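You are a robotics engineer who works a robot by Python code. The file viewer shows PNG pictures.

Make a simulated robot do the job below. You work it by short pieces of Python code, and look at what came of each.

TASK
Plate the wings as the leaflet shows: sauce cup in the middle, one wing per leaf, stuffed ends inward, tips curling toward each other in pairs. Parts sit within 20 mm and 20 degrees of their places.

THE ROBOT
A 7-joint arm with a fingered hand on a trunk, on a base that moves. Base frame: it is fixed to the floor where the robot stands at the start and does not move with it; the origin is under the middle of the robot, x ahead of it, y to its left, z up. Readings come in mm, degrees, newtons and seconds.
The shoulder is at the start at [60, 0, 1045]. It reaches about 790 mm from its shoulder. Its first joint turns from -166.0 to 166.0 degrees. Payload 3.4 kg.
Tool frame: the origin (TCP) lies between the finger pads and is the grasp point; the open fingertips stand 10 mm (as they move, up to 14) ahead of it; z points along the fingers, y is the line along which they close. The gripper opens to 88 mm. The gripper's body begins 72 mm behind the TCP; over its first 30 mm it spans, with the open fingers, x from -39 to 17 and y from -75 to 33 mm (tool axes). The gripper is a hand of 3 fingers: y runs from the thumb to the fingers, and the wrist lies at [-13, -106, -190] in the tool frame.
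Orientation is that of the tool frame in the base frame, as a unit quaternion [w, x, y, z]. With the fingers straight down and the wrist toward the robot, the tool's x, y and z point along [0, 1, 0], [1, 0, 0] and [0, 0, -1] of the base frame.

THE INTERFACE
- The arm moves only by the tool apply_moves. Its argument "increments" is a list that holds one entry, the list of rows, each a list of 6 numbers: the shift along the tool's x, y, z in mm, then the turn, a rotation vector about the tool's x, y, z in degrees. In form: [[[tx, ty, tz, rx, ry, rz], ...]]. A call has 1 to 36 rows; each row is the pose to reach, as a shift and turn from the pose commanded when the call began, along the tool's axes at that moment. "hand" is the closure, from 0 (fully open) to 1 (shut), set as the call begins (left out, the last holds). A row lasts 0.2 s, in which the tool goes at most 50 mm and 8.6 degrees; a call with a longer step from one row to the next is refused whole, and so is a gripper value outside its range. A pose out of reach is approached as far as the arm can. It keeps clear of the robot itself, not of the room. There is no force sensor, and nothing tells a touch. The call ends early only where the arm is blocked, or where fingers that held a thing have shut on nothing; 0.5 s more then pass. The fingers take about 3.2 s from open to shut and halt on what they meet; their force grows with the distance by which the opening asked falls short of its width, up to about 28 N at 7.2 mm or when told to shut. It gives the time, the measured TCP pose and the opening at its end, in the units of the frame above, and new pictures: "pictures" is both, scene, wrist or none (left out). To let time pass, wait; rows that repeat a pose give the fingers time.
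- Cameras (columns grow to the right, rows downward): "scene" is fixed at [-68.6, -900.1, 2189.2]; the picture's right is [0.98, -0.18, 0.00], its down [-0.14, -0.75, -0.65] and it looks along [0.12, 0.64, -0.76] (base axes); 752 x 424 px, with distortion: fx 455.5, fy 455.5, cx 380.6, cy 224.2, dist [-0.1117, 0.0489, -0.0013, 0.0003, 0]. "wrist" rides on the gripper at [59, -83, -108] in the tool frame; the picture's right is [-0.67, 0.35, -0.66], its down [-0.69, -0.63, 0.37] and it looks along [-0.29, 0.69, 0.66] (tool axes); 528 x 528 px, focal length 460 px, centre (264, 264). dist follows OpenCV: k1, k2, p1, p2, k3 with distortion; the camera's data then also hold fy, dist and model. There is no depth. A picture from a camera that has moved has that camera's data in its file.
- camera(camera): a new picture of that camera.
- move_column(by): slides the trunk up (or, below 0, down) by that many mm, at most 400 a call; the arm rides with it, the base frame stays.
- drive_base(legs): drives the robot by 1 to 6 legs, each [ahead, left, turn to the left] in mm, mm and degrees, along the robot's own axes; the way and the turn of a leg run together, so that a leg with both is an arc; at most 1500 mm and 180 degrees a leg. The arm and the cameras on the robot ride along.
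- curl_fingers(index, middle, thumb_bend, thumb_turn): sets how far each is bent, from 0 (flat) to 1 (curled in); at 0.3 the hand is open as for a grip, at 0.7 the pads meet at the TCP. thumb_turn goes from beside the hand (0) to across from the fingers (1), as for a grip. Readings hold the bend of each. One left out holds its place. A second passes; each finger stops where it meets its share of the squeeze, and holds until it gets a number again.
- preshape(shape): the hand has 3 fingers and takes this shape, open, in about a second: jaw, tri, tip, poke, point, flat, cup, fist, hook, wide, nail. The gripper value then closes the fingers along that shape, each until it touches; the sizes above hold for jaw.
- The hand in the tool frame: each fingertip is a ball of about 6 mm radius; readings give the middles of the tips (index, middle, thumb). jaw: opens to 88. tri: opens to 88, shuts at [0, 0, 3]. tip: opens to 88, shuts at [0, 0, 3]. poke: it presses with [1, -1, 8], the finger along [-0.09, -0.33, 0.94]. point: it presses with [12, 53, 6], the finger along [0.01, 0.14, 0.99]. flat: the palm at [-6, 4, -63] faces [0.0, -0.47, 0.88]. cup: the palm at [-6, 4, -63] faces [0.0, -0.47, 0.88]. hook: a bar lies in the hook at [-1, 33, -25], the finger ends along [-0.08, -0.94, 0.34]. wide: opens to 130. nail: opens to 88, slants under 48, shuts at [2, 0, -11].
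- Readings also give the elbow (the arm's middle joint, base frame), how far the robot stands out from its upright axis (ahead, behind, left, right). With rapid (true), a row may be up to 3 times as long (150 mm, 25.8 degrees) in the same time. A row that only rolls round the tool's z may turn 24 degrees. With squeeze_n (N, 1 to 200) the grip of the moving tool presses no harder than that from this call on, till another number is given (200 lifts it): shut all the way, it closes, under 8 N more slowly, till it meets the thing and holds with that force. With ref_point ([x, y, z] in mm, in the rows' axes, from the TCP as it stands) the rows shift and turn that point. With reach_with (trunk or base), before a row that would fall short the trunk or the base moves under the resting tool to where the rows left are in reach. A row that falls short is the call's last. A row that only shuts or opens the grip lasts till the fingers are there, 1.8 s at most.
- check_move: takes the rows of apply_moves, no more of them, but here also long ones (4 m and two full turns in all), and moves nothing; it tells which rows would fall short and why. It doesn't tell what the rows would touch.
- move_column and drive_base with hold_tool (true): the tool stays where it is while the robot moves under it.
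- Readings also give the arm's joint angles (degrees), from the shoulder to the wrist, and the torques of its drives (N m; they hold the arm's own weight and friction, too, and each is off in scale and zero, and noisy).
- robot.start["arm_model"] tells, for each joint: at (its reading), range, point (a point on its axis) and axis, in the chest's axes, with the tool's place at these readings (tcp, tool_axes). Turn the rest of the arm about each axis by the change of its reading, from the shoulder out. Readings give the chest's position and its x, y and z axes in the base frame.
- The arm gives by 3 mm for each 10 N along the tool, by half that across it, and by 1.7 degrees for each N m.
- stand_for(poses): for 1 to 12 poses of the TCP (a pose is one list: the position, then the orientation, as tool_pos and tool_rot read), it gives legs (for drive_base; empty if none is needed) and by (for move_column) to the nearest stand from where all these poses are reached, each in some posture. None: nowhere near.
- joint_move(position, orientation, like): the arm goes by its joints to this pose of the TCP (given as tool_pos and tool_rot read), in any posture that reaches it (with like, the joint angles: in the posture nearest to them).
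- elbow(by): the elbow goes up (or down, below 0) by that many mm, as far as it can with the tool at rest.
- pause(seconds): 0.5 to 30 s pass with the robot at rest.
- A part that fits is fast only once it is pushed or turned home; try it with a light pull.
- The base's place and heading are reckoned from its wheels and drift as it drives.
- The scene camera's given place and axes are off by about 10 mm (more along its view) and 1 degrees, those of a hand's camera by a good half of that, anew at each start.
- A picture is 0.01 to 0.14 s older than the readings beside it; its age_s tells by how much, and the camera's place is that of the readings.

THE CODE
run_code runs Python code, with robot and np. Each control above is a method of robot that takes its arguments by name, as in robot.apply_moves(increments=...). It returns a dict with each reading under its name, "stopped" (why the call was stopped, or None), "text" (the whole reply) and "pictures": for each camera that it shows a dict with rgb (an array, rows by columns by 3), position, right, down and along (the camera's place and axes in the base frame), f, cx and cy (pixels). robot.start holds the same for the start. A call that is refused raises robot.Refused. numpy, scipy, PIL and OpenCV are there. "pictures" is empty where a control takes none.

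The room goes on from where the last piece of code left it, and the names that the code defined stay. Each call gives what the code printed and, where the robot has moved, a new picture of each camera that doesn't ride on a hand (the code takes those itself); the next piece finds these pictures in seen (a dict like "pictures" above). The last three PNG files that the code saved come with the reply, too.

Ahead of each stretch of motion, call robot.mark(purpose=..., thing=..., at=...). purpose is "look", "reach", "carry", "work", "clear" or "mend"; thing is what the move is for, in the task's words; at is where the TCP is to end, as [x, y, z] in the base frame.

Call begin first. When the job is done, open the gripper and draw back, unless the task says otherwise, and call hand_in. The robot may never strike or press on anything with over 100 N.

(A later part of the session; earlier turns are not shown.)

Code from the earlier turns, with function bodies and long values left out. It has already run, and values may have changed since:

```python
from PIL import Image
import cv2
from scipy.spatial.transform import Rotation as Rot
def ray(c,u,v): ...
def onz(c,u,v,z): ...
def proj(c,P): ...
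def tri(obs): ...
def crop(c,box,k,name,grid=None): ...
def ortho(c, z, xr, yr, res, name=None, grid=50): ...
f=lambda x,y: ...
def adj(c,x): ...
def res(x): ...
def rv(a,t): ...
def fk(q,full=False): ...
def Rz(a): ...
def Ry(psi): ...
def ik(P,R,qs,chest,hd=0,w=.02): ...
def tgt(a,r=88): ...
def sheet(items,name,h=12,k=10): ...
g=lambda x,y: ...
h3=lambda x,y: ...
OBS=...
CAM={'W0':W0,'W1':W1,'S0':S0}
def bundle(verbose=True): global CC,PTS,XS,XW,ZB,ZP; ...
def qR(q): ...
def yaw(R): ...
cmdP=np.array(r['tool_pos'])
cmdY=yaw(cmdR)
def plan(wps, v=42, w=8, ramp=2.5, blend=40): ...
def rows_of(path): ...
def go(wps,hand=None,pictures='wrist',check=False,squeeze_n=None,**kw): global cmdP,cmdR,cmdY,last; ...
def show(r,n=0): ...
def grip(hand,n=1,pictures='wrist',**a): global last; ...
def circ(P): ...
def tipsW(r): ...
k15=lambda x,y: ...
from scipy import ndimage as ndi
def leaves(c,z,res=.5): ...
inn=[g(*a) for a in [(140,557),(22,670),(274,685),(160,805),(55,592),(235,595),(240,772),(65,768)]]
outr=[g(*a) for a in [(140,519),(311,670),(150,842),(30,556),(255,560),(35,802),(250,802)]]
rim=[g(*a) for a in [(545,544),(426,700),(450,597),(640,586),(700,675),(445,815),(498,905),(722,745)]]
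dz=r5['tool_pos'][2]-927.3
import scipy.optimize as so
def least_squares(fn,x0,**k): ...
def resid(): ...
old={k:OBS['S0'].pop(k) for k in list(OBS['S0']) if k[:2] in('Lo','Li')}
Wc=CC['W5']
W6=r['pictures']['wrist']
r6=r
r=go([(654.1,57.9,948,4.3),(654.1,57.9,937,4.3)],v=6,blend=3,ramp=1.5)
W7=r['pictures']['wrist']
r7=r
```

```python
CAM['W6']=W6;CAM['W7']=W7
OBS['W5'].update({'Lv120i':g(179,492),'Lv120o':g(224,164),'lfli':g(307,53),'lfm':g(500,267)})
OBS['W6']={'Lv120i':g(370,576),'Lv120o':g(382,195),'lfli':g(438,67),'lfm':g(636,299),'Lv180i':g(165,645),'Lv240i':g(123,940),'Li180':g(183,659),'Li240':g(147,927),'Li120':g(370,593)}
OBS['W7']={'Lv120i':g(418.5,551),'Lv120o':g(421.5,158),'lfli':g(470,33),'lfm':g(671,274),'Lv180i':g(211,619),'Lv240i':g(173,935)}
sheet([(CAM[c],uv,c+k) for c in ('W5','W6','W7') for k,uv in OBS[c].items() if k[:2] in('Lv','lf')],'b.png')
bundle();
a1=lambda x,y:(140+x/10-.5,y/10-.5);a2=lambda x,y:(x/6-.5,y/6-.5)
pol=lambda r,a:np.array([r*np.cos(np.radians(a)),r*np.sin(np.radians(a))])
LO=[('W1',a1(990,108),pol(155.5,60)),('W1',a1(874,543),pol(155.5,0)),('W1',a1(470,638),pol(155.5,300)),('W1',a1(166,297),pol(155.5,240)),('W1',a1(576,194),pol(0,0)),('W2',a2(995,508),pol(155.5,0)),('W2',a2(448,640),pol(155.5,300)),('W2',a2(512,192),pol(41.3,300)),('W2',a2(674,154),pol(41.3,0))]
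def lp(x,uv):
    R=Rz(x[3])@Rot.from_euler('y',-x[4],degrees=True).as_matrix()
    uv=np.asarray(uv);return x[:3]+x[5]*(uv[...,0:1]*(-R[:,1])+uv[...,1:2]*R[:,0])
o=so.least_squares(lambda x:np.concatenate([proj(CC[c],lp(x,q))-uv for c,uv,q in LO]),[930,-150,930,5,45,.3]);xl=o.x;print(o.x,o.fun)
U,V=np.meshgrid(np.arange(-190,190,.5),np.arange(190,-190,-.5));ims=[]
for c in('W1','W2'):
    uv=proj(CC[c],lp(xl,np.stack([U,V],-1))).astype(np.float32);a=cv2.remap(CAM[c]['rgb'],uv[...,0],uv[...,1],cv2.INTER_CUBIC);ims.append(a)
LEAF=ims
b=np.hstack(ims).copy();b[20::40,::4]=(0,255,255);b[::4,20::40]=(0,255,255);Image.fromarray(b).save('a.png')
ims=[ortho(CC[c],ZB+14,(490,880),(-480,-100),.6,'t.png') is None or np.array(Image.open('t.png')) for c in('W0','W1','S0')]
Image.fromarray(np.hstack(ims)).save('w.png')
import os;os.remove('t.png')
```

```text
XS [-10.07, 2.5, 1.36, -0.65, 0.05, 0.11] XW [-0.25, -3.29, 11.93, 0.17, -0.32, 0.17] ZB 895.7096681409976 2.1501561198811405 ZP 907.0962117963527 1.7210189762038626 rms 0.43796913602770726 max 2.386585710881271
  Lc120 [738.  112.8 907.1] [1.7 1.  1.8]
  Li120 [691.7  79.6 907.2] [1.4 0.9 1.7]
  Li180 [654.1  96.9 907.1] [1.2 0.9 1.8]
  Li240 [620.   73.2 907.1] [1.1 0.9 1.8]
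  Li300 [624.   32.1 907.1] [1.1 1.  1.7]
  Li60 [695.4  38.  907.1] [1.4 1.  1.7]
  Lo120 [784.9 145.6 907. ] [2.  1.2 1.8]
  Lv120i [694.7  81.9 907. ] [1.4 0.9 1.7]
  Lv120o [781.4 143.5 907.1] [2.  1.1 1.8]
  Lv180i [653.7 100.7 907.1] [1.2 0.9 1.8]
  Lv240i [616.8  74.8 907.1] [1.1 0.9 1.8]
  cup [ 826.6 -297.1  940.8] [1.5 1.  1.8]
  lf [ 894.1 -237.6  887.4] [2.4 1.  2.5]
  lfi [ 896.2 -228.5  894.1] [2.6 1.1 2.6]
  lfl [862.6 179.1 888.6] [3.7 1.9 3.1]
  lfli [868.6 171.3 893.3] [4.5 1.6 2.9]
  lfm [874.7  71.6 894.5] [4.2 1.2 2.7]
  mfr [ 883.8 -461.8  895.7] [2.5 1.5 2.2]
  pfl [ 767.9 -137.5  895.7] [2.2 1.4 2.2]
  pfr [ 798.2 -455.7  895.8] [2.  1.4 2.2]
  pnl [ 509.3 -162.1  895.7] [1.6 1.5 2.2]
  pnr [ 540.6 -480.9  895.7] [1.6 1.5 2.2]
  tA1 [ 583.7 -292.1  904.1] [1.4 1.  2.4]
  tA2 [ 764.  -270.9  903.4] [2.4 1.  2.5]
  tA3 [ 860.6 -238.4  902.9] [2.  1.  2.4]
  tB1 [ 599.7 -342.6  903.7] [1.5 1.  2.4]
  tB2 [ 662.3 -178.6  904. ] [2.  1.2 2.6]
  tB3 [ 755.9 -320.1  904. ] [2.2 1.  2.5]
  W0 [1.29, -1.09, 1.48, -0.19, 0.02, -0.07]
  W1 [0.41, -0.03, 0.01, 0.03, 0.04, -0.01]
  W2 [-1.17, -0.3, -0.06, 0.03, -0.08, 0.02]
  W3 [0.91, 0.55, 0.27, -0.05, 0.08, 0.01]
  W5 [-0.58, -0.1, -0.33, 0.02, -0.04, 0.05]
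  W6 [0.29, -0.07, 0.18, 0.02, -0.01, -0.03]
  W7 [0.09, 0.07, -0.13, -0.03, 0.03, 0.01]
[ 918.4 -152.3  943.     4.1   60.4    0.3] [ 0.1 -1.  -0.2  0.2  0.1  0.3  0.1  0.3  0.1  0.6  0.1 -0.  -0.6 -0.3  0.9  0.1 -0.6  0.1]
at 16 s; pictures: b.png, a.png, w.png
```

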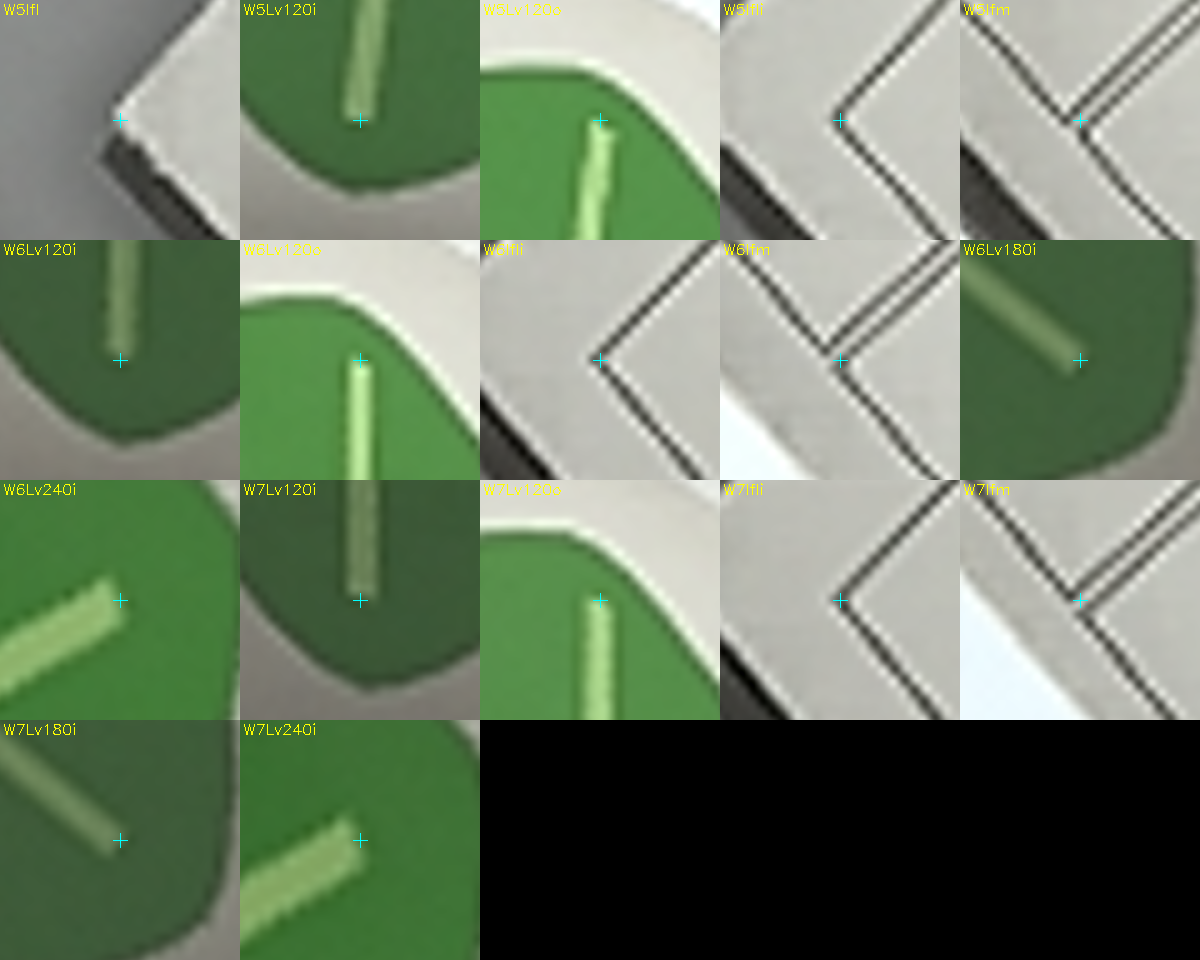

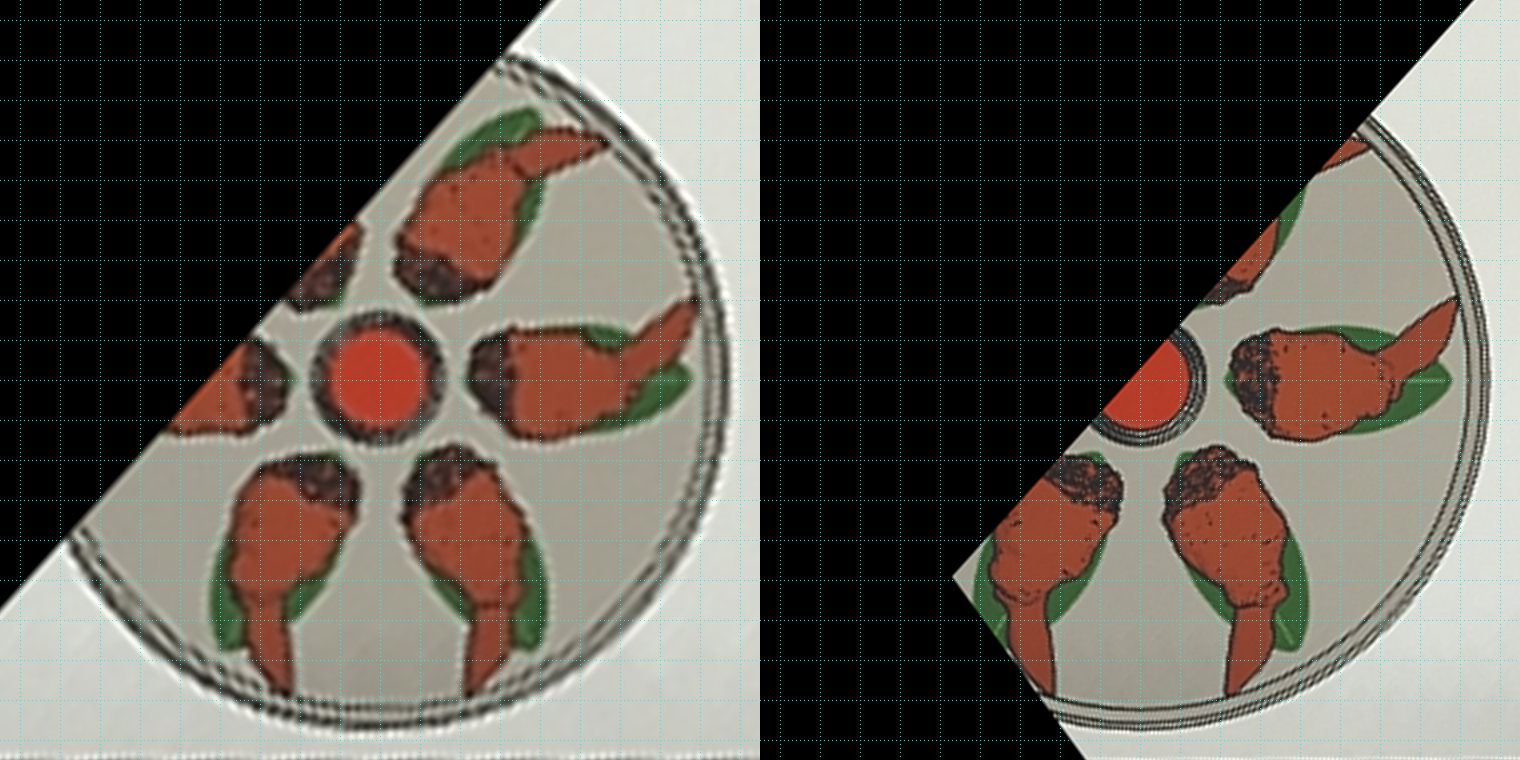

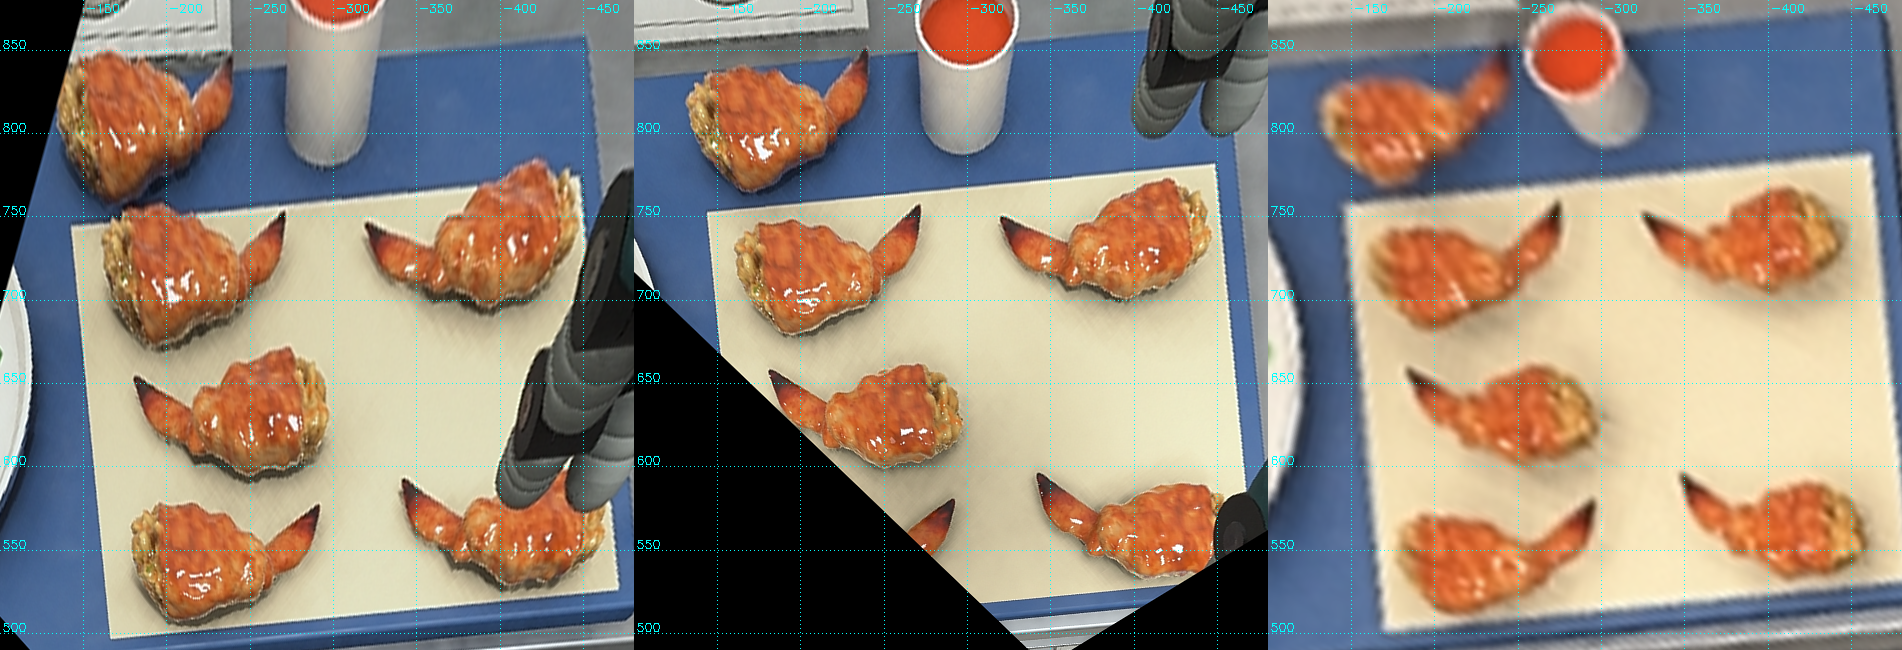

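```python
def disk(r): y,x=np.ogrid[-r:r+1,-r:r+1];return (x*x+y*y<=r*r).astype(np.uint8)
a=LEAF[1].astype(float)
m=((a[...,0]-a[...,1]>25)|((a.sum(2)<250)&(a[...,0]>=a[...,1]-3)))&(np.hypot(U,V)>40)&(np.hypot(U,V)<163)&(a.sum(2)>0)
m=cv2.morphologyEx(ndi.binary_fill_holes(m).astype(np.uint8),cv2.MORPH_OPEN,disk(3));lab,n=ndi.label(m)
TM={}
for t,ang in(('A',0),('B',300)):
    q=pol(85,ang);mm=(lab==lab[int((190-q[1])*2),int((q[0]+190)*2)]).astype(np.uint8)
    cn=max(cv2.findContours(mm,cv2.RETR_EXTERNAL,cv2.CHAIN_APPROX_NONE)[0],key=len)[:,0]
    Rr=Rz(-ang)[:2,:2];TM[t]=np.c_[cn[:,0]*.5-190,190-cn[:,1]*.5]@Rr.T
    bd=cv2.morphologyEx(mm,cv2.MORPH_OPEN,disk(30))>0
    print(t,Rr@np.array([U[bd].mean(),V[bd].mean()]),TM[t][np.argmax(TM[t][:,0]+np.abs(TM[t][:,1]))],[(rr,TM[t][np.abs(TM[t][:,0]-rr)<.5][:,1].min().round(),TM[t][np.abs(TM[t][:,0]-rr)<.5][:,1].max().round()) for rr in(60,70,80,90,100,110)])
def wingmask(a):
    hsv=cv2.cvtColor(a,cv2.COLOR_RGB2HSV)
    m=((hsv[...,0]<27)|(hsv[...,0]>170))&(hsv[...,1]>105)
    return ndi.binary_fill_holes(cv2.morphologyEx(m.astype(np.uint8),cv2.MORPH_CLOSE,disk(3))).astype(np.uint8)
def body(c,xy,z):
    xr=(xy[0]-70,xy[0]+70);yr=(xy[1]-70,xy[1]+70)
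    m=cv2.morphologyEx(wingmask(ortho(c,z,xr,yr,.5,grid=0)),cv2.MORPH_OPEN,disk(30));lab,n=ndi.label(m)
    if lab[140,140]==0: return np.array([np.nan]*2)
    I,J=np.nonzero(lab==lab[140,140]);return np.array([xr[1]-I.mean()*.5,yr[1]-J.mean()*.5])
G={'A1':(542,-217),'A2':(714,-201),'A3':(802,-172),'B1':(561,-419),'B2':(630,-257),'B3':(735,-402)}
for k,xy in G.items():
    out=[]
    for c in('S0','W1','W0'):
        b=body(CC[c],xy,ZB+15);d=PTS['t'+k][:2]-b;out+=[b,round(np.degrees(np.arctan2(d[0],-d[1])),1),round(np.linalg.norm(d),1),'|']
    print(k,*out)
ls=leaves(CC['S0'],ZP);print(np.mean([a[0] for a in ls],0),np.mean([a[2]%60 for a in ls]))
```

```text
A [86.  -1.5] [157.5  41. ] [(60, np.float64(-22.0), np.float64(22.0)), (70, np.float64(-29.0), np.float64(26.0)), (80, np.float64(-30.0), np.float64(24.0)), (90, np.float64(-30.0), np.float64(25.0)), (100, np.float64(-27.0), np.float64(24.0)), (110, np.float64(-20.0), np.float64(16.0))]
B [86.7  0.8] [157.7 -40.8] [(60, np.float64(-20.0), np.float64(25.0)), (70, np.float64(-25.0), np.float64(28.0)), (80, np.float64(-27.0), np.float64(27.0)), (90, np.float64(-26.0), np.float64(28.0)), (100, np.float64(-22.0), np.float64(27.0)), (110, np.float64(-17.0), np.float64(19.0))]
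A1 [ 541.5 -220.7] 30.6 83.0 | [nan nan] nan nan | [ 543.  -219.3] 29.2 83.4 |
A2 [ 714.2 -204.9] 37.0 82.7 | [ 714.5 -202.8] 36.0 84.2 | [ 714.2 -203.2] 36.3 84.0 |
A3 [ 802.9 -177.7] 43.5 83.7 | [ 804.5 -175.2] 41.6 84.5 | [ 805.3 -175.4] 41.2 83.8 |
B1 [ 561.1 -417.7] 152.8 84.4 | [ 561.8 -415. ] 152.3 81.7 | [ 556.3 -414.4] 148.8 83.8 |
B2 [ 629.4 -255.2] 156.8 83.3 | [ 629.8 -255.4] 157.0 83.3 | [ 629.6 -254.7] 156.8 82.8 |
B3 [ 733.9 -401.1] 164.8 83.9 | [ 734.4 -402.1] 165.3 84.7 | [ 733.9 -400. ] 164.6 82.9 |
[656.6  54.9] 5.414129966532646
at 16 s; pictures: none, as the robot has not moved
```

```python
WG={'A1':(542.3,-220,-.6),'A2':(714.3,-203.5,5.8),'A3':(804,-176,11.5),'B1':(561.3,-417,183),'B2':(629.6,-255.2,187.4),'B3':(734.1,-401.2,195.4)}
C=np.array([657.5,55.7]);PY=5.4;BIAS=np.array([1.5,0,.8])
dirv=lambda a:np.array([np.sin(np.radians(a)),-np.cos(np.radians(a))])
def pickpose(k,z):
    x,y,a=WG[k];p=np.array([x,y])-(3 if k[0]=='A' else 2)*dirv(a)
    return np.r_[np.r_[p,z]-BIAS,a if k[0]=='A' else a-180]
robot.mark(purpose="clear",thing="sauce cup",at=[656,58,990])
r=grip(.16);W8=r['pictures']['wrist']
pp=pickpose('A3',962)
robot.mark(purpose="reach",thing="wing",at=pickpose('A3',912)[:3].round().tolist())
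wp=[(654,58,1000,4.3),np.r_[pp[:2],1000,pp[3]],pp]
go(wp,check=True,blend=30)
r=go(wp,blend=30,pictures='both');W9=r['pictures']['wrist'];S9=r['pictures']['scene']
Image.fromarray(np.hstack([W8['rgb'],W9['rgb']])).resize((1584,792),Image.BICUBIC).save('w.png')
def overlay(c,z,xy,items,name=None,h=90,res=.3,tipsP=None):
    xr=(xy[0]-h,xy[0]+h);yr=(xy[1]-h,xy[1]+h);a=ortho(c,z,xr,yr,res,grid=0).copy()
    px=lambda P:np.round(np.c_[(yr[1]-P[:,1])/res,(xr[1]-P[:,0])/res]).astype(np.int32)
    for t,(x,y,an) in items:
        T=TM[t]-(86.3,-1.1 if t=='A' else 1.1);P=np.array([x,y])+T[:,:1]*dirv(an)+T[:,1:]*dirv(an+90)
        cv2.polylines(a,[px(P)],True,(0,255,255),1)
    if tipsP is not None:
        for q in px(tipsP): cv2.circle(a,tuple(int(i) for i in q),int(6/res),(255,0,255),1)
    if name: Image.fromarray(a).save(name)
    return a
overlay(adj(W9,XW),ZB+15,WG['A3'],[('A',WG['A3'])],'a.png',tipsP=tipsW(r))
crop(S9,(470,170,660,330),6,'b.png')
```

```text
1 rows t 17.3 pos [656.4, 59.2, 939.6] err [2.3 1.3 2.6] rot err [-0.1 -0.1 -0. ] w 73.6 q [12.6, 3.3, 24.0, 127.3, -31.4, 15.2, 38.8] tips [[4.6, 42.9, 4.4], [-9.6, 43.2, 2.8], [-0.2, -43.5, 1.7]] None
11 every row is in reach
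fingertips at the last pose, as now bent (base frame): [[844.0, -159.0, 958.0], [847.0, -174.0, 959.0], [761.0, -181.0, 960.0]]
11 rows t 20.1 pos [803.6, -172.3, 962.0] err [1.7 0.8 0.8] rot err [ 0.1 -0.1 -0.3] w 73.6 q [34.9, 35.7, 15.5, 77.9, 16.3, 36.4, -42.2] tips [[4.6, 42.9, 4.4], [-9.6, 43.2, 2.8], [-0.2, -43.5, 1.7]] None
at 20 s; pictures: scene, w.png, a.png, b.png
```

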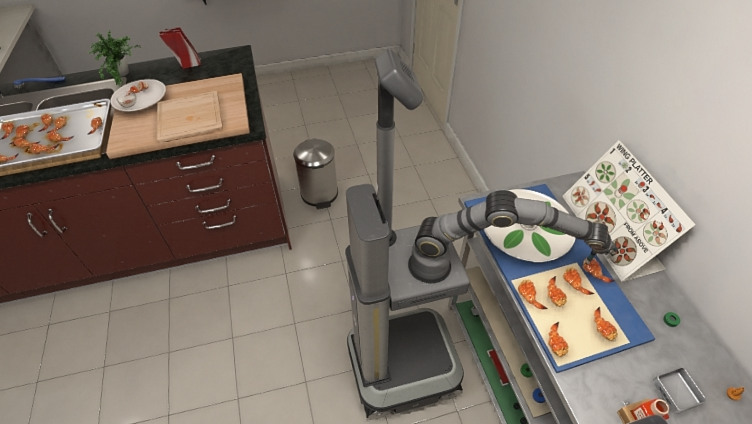

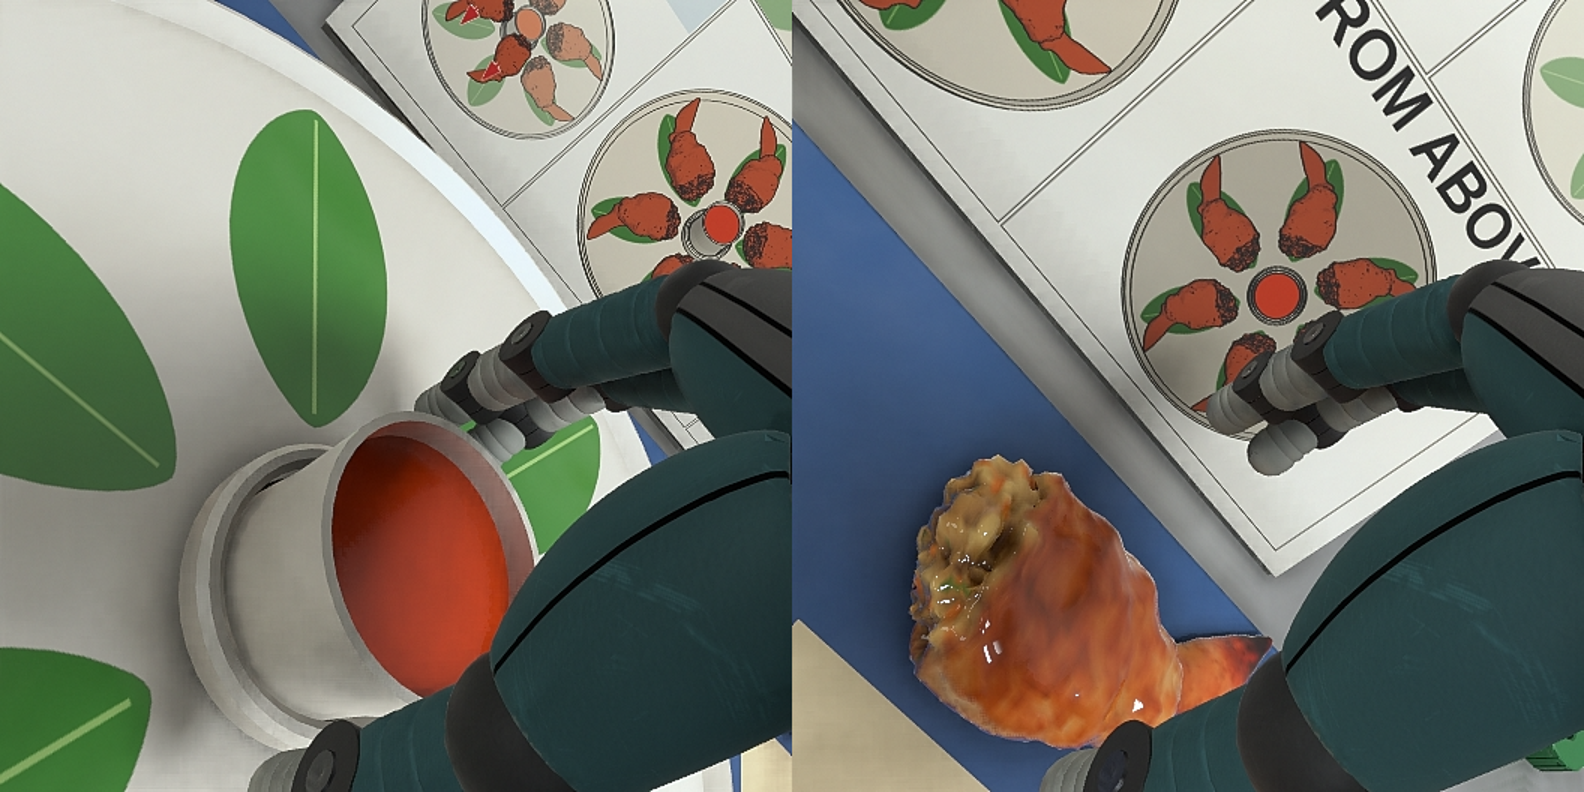

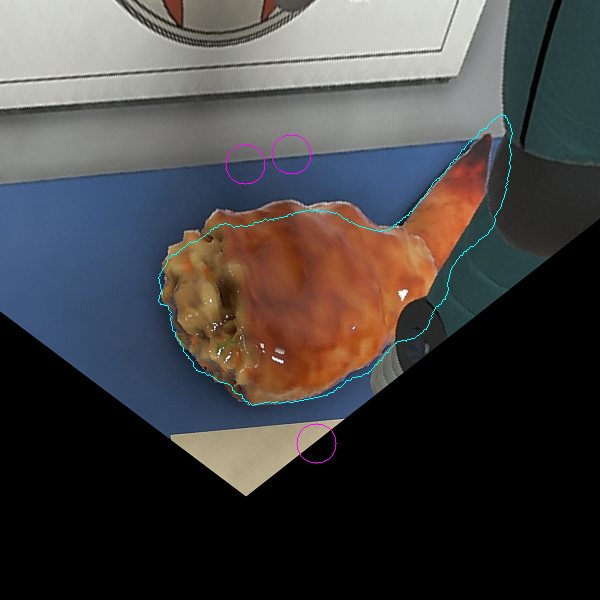

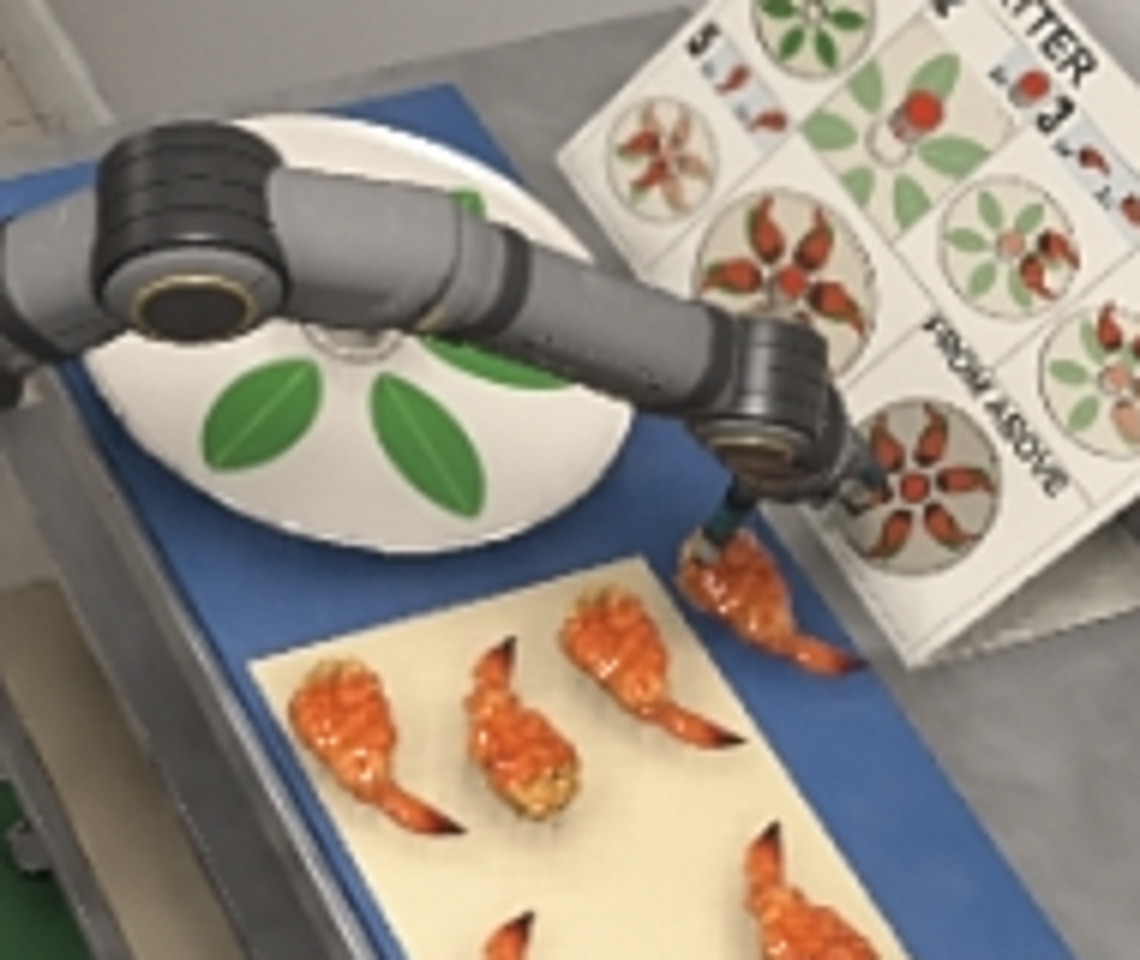

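```python
def pair(a,b,name='w.png'): Image.fromarray(np.hstack([a['rgb'],b['rgb']])).resize((1584,792),Image.BICUBIC).save(name)
r=go([pickpose('A3',912)],v=22);Wa=r['pictures']['wrist'];ra=r
r=grip(1,squeeze_n=9);Wb=r['pictures']['wrist'];rb=r
pair(Wa,Wb)
overlay(adj(Wb,XW),ZB+8,WG['A3'],[('A',WG['A3'])],'a.png',tipsP=tipsW(r));
```

```text
5 rows t 21.5 pos [803.3, -173.5, 912.3] err [ 1.4 -0.4  1.1] rot err [ 0.1 -0.1  0.1] w 73.6 q [36.5, 39.8, 17.2, 81.1, 17.5, 29.8, -46.4] tips [[4.6, 42.9, 4.4], [-9.6, 43.2, 2.8], [-0.2, -43.5, 1.7]] None
1 rows t 23.4 pos [803.2, -173.6, 912.2] err [ 1.3 -0.5  1. ] rot err [0.1 0.1 0.1] w 48.8 q [36.5, 39.8, 17.2, 81.1, 17.4, 29.8, -46.4] tips [[5.3, 30.2, 3.1], [-9.2, 30.7, 2.4], [0.4, -30.4, 2.6]] None
at 23 s; pictures: scene, w.png, a.png
```

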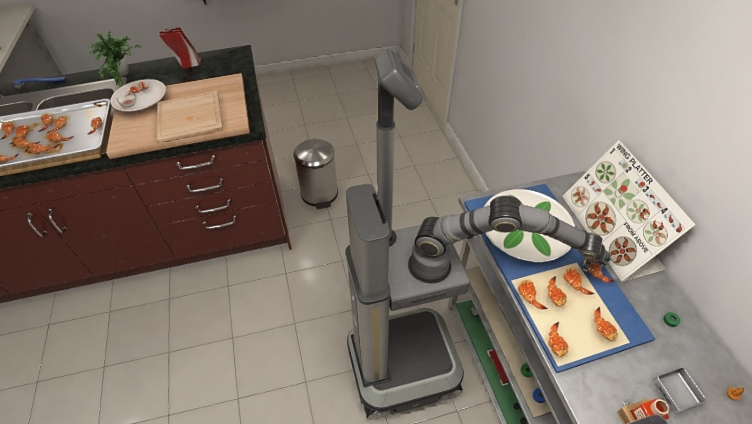

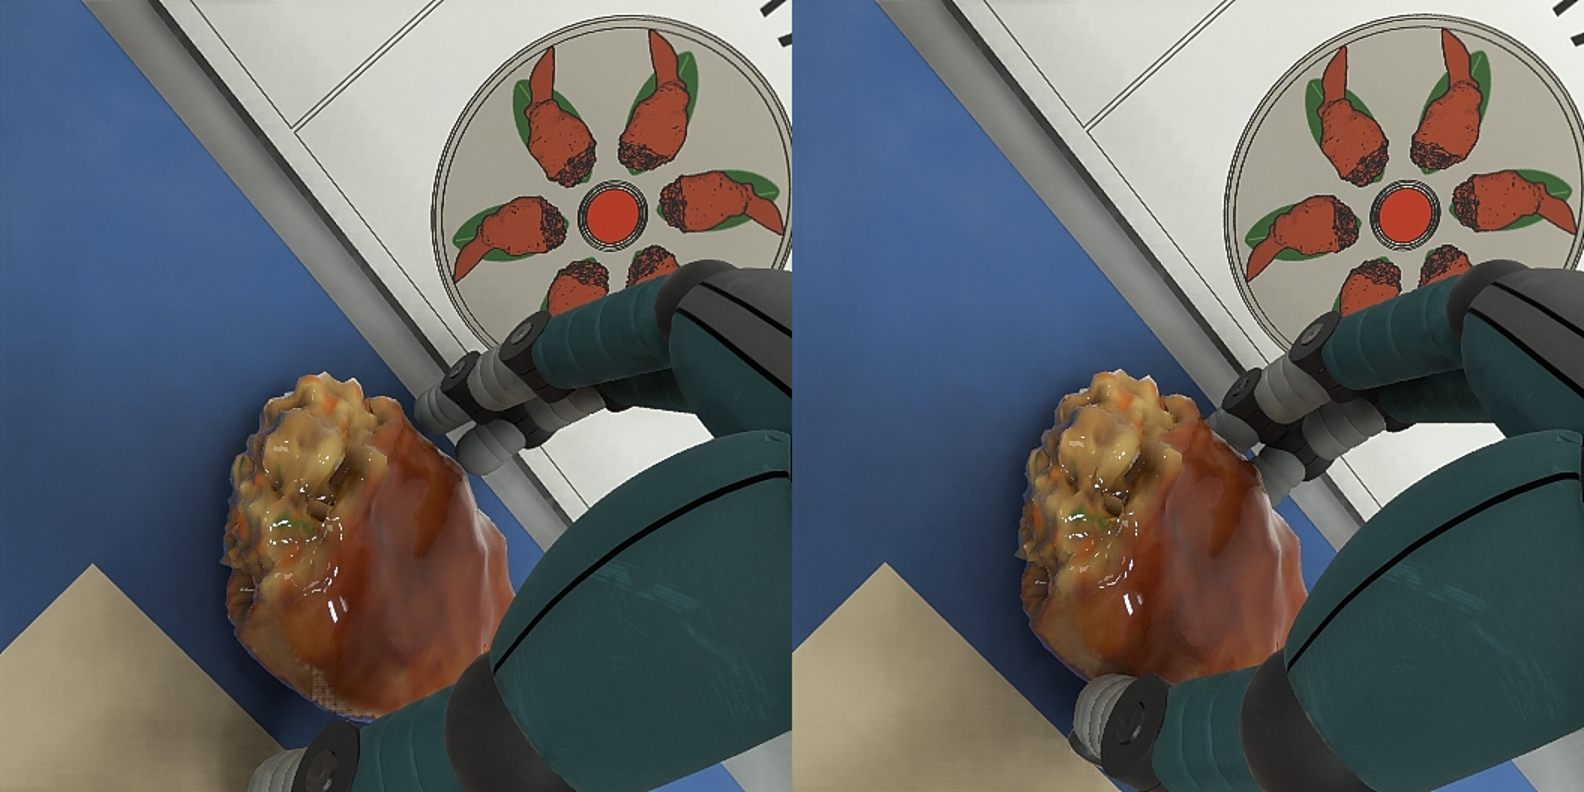

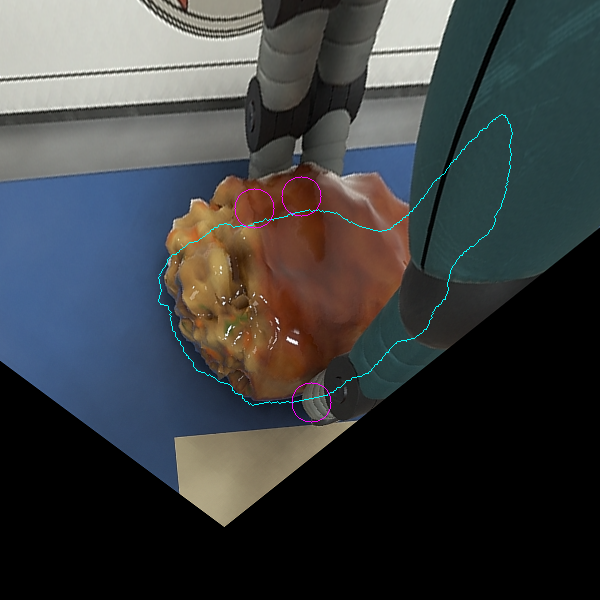

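```python
def placepose(t,ang,z,psi):
    a=ang+PY;p=C+(83.3 if t=='A' else 84.3)*dirv(a)+(-1.1 if t=='A' else 1.1)*dirv(a+90)
    return np.r_[np.r_[p,z]-BIAS,psi+PY]
def goal(t,ang):
    a=ang+PY;return (t,np.r_[C+86.3*dirv(a)+(-1.1 if t=='A' else 1.1)*dirv(a+90),a])
GOALS=[goal('AB'[i%2],60*i) for i in range(6)]
pl=placepose('A',0,945,0)
robot.mark(purpose="carry",thing="wing",at=placepose('A',0,923,0)[:3].round().tolist())
wp=[np.r_[cmdP[:2],980,cmdY],np.r_[pl[:2],980,pl[3]],pl]
r=go(wp,v=32,blend=30,pictures='both');Wc_=r['pictures']['wrist'];rc=r
pair(Wb,Wc_)
a=overlay(adj(Wc_,XW),945-1,GOALS[0][1],GOALS[:1],tipsP=tipsW(r))
Sx=dict(CC['S0'],rgb=r['pictures']['scene']['rgb'])
b=overlay(Sx,945-3,GOALS[0][1],GOALS[:1]);Image.fromarray(np.hstack([a,b])).save('a.png')
```

```text
12 rows t 26.3 pos [664.9, -27.0, 945.3] err [2.2 0.3 1.1] rot err [-0.2 -0.   0. ] w 47.3 q [24.4, 2.0, 19.2, 127.1, 12.7, 14.7, -17.8] tips [[5.9, 29.7, 3.3], [-9.2, 30.7, 2.4], [-0.6, -31.2, 2.2]] None
at 26 s; pictures: scene, w.png, a.png
```

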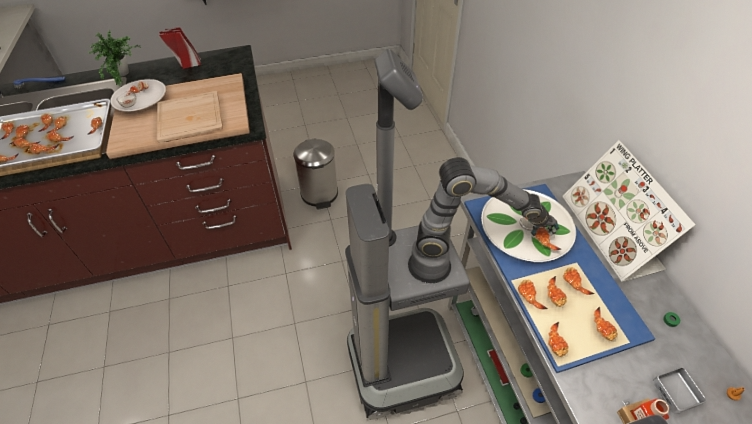

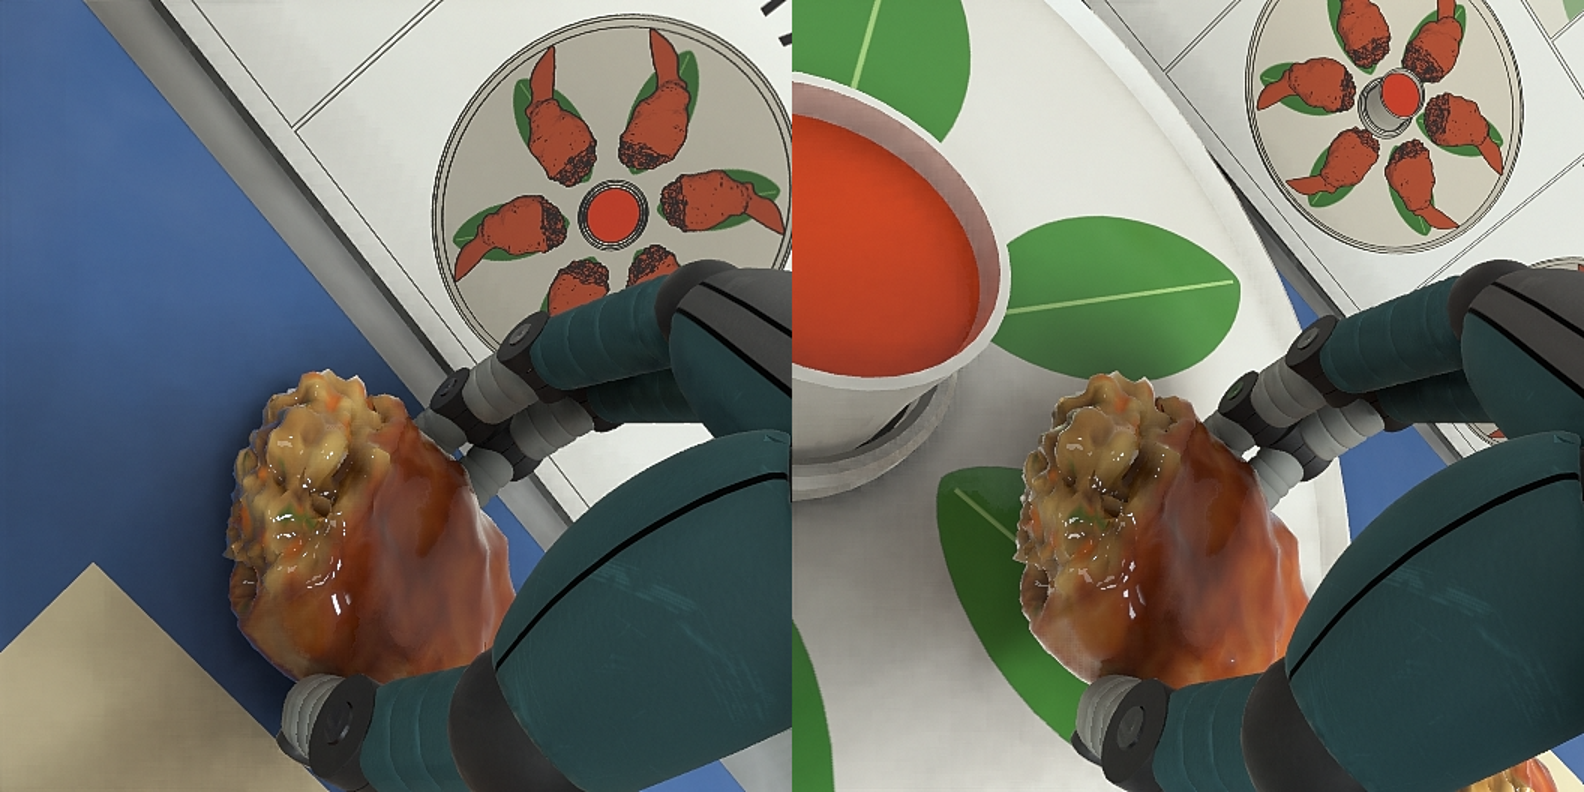

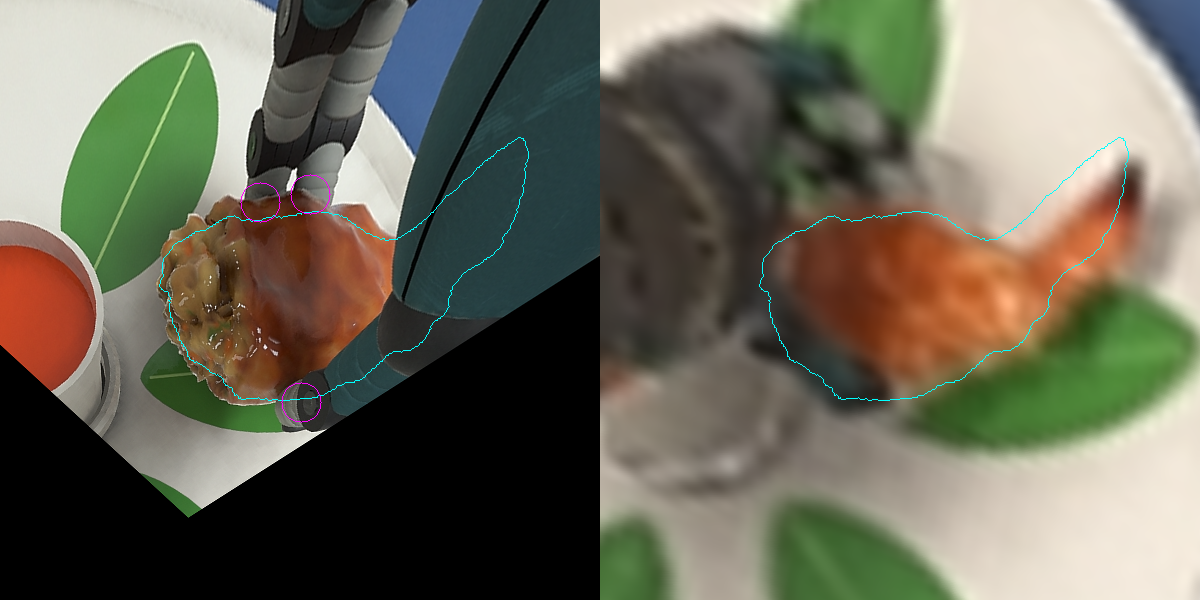

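```python
def sc(r): return dict(CC['S0'],rgb=r['pictures']['scene']['rgb'])
def setdown_and_next(t,ang,psi,nxt,zp=923,d=(0,0),via=None,hand=.17):
    global Wd,We,Sn
    pl=placepose(t,ang,zp,psi);pl[:2]+=d
    go([pl],v=12,ramp=1.5,pictures=None)
    robot.mark(purpose="clear",thing="wing",at=[round(pl[0]),round(pl[1]),985])
    r=grip(hand);Wd=r['pictures']['wrist']
    pp=pickpose(nxt,955)
    robot.mark(purpose="reach",thing="wing",at=pickpose(nxt,912)[:3].round().tolist())
    wp=[np.r_[cmdP[:2],995,cmdY]]+(via or [])+[np.r_[pp[:2],995,pp[3]],pp]
    ck=robot.check_move(increments=[rows_of(plan(wp,blend=30))])['text']
    if 'every row is in reach' not in ck: print(ck);return
    r=go(wp,blend=30,pictures='both');We=r['pictures']['wrist'];Sn=sc(r)
    pair(Wd,We)
    a=overlay(adj(We,XW),ZB+13,WG[nxt],[(nxt[0],WG[nxt])],tipsP=tipsW(r))
    b=overlay(Sn,ZP+11,C,GOALS,h=180,res=.6);Image.fromarray(np.hstack([a[:600,:600],b[:600,:600]])).save('a.png')
setdown_and_next('A',0,2,'B2')
```

```text
3 rows t 27.3 pos [663.7, -27.4, 923.0] err [ 1.  -0.1  0.8] rot err [-0.3 -0.  -0. ] w 47.2 q [26.4, 5.3, 20.8, 128.4, 19.3, 10.7, -27.1] tips [[5.9, 29.7, 3.3], [-9.2, 30.7, 2.4], [-0.6, -31.2, 2.2]] None
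1 rows t 28.7 pos [663.6, -27.5, 923.3] err [ 0.9 -0.2  1.1] rot err [-0.3 -0.  -0. ] w 74.0 q [26.4, 5.3, 20.8, 128.4, 19.3, 10.7, -27.1] tips [[5.1, 42.9, 3.9], [-9.1, 41.8, 2.4], [0.1, -43.3, 1.4]] None
10 rows t 31.2 pos [629.7, -257.9, 955.9] err [ 1.3 -0.7  1.7] rot err [ 0.1 -0.1  0.1] w 74.0 q [47.5, 12.0, 1.9, 112.5, 45.7, 38.7, -81.2] tips [[5.1, 42.9, 3.9], [-9.1, 41.8, 2.4], [0.1, -43.3, 1.4]] None
at 31 s; pictures: scene, w.png, a.png
```

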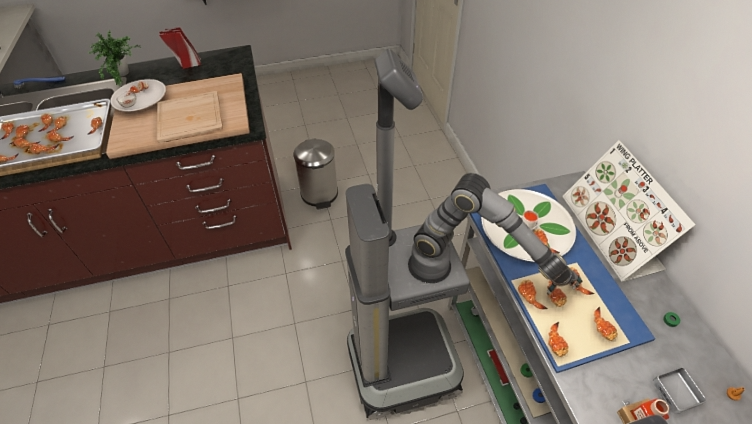

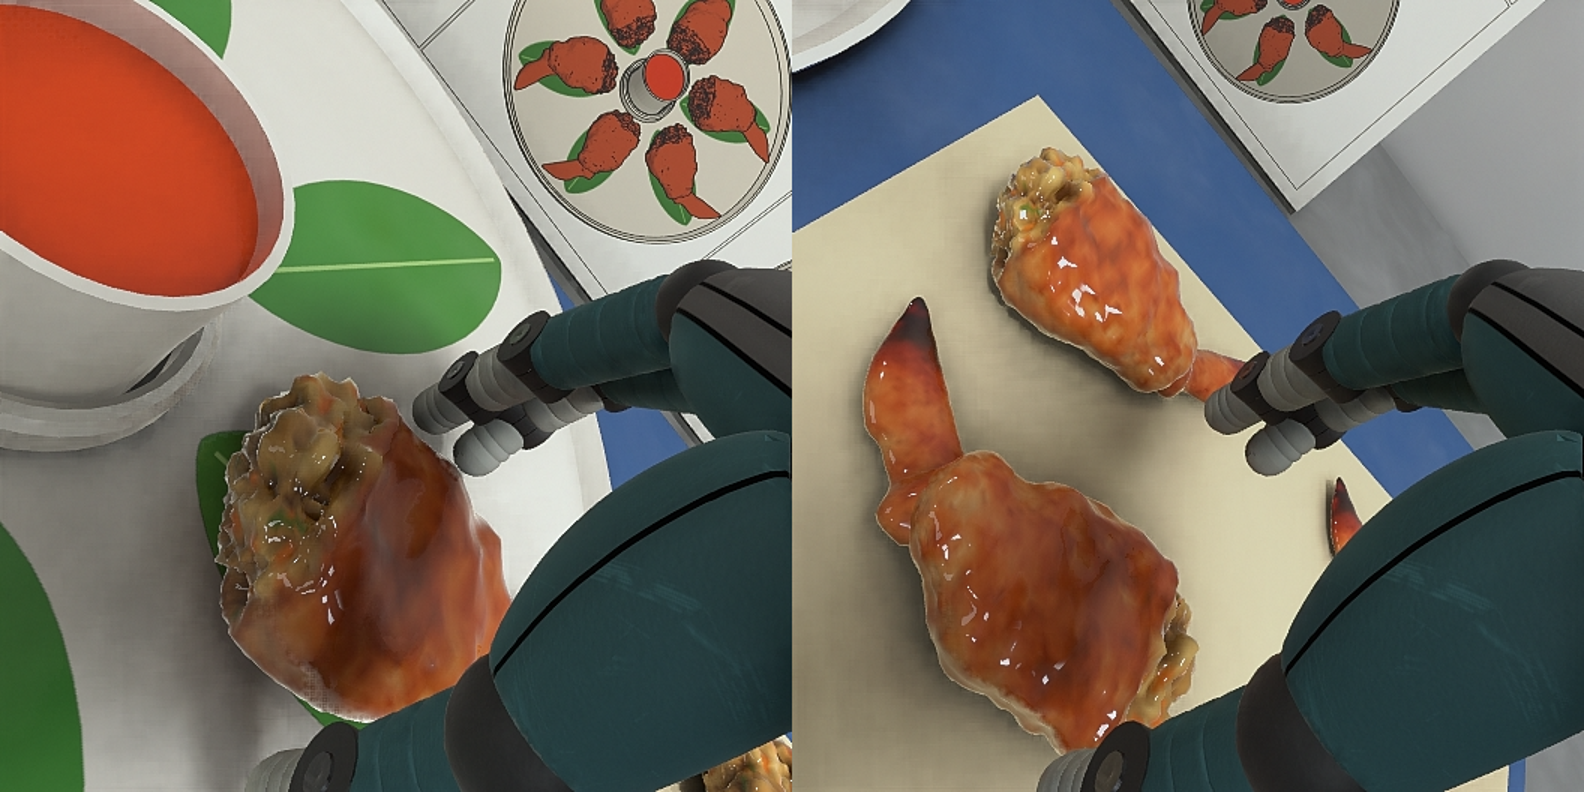

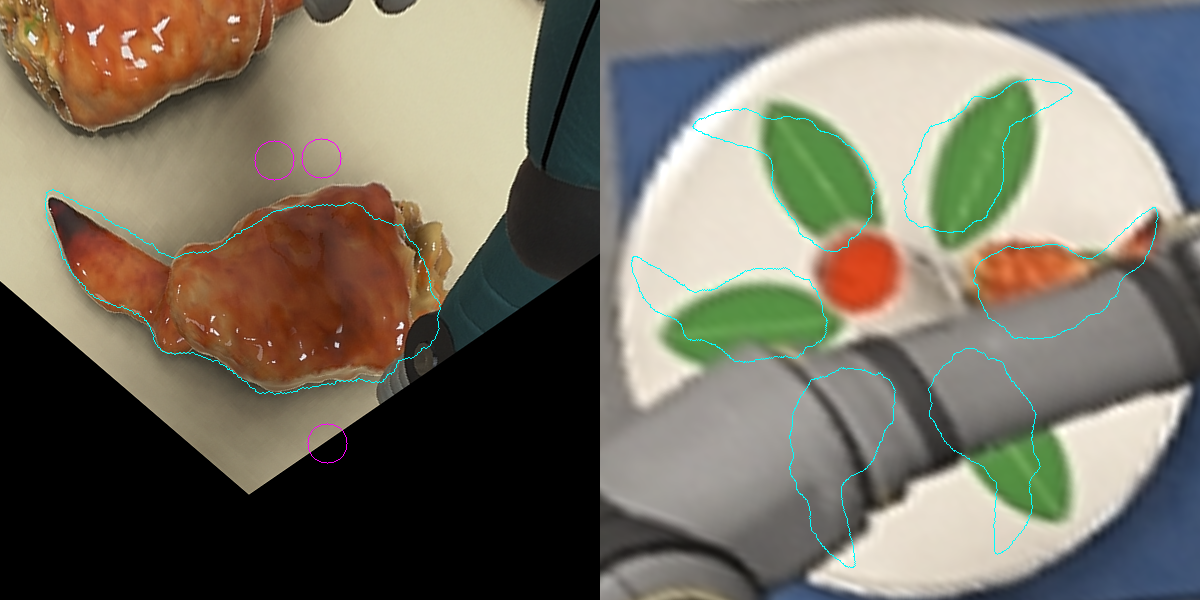

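```python
def carry_wps(t,ang,psi,P,Y,zc=995,zh=945):
    pl=placepose(t,ang,zh,psi)
    return [np.r_[P[:2],zc,Y],np.r_[pl[:2],zc,pl[3]],pl]
def pick(k):
    global Wa,Wb,rb
    r=go([pickpose(k,912)],v=22);Wa=r['pictures']['wrist']
    r=grip(1,squeeze_n=9);Wb=r['pictures']['wrist'];rb=r
    pair(Wa,Wb)
    a=overlay(adj(Wa,XW),ZB+9,WG[k],[(k[0],WG[k])]);b=overlay(adj(Wb,XW),ZB+9,WG[k],[(k[0],WG[k])],tipsP=tipsW(r))
    Image.fromarray(np.hstack([a,b])).save('a.png')
wp=carry_wps('B',60,-120,cmdP,cmdY,zh=923)
ck=robot.check_move(increments=[rows_of(plan(wp,blend=30))])['text'];print(ck)
if 'every row is in reach' in ck: pick('B2')
```

```text
every row is in reach
fingertips at the last pose, as now bent (base frame): [[721.0, -19.0, 919.0], [709.0, -12.0, 920.0], [753.0, 62.0, 921.0]]
5 rows t 33.0 pos [629.9, -257.4, 911.8] err [ 1.5 -0.2  0.6] rot err [ 0.1 -0.1  0.1] w 74.0 q [49.2, 17.1, 3.7, 115.0, 52.6, 33.4, -90.4] tips [[5.1, 42.9, 3.9], [-9.1, 41.8, 2.4], [0.1, -43.3, 1.4]] None
1 rows t 35.3 pos [629.8, -257.4, 911.7] err [ 1.4 -0.2  0.5] rot err [ 0.1 -0.1  0.1] w 47.1 q [49.2, 17.1, 3.7, 115.0, 52.6, 33.4, -90.4] tips [[4.6, 30.6, 4.1], [-9.3, 29.9, 4.1], [0.3, -30.2, 2.4]] None
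at 35 s; pictures: scene, w.png, a.png
```

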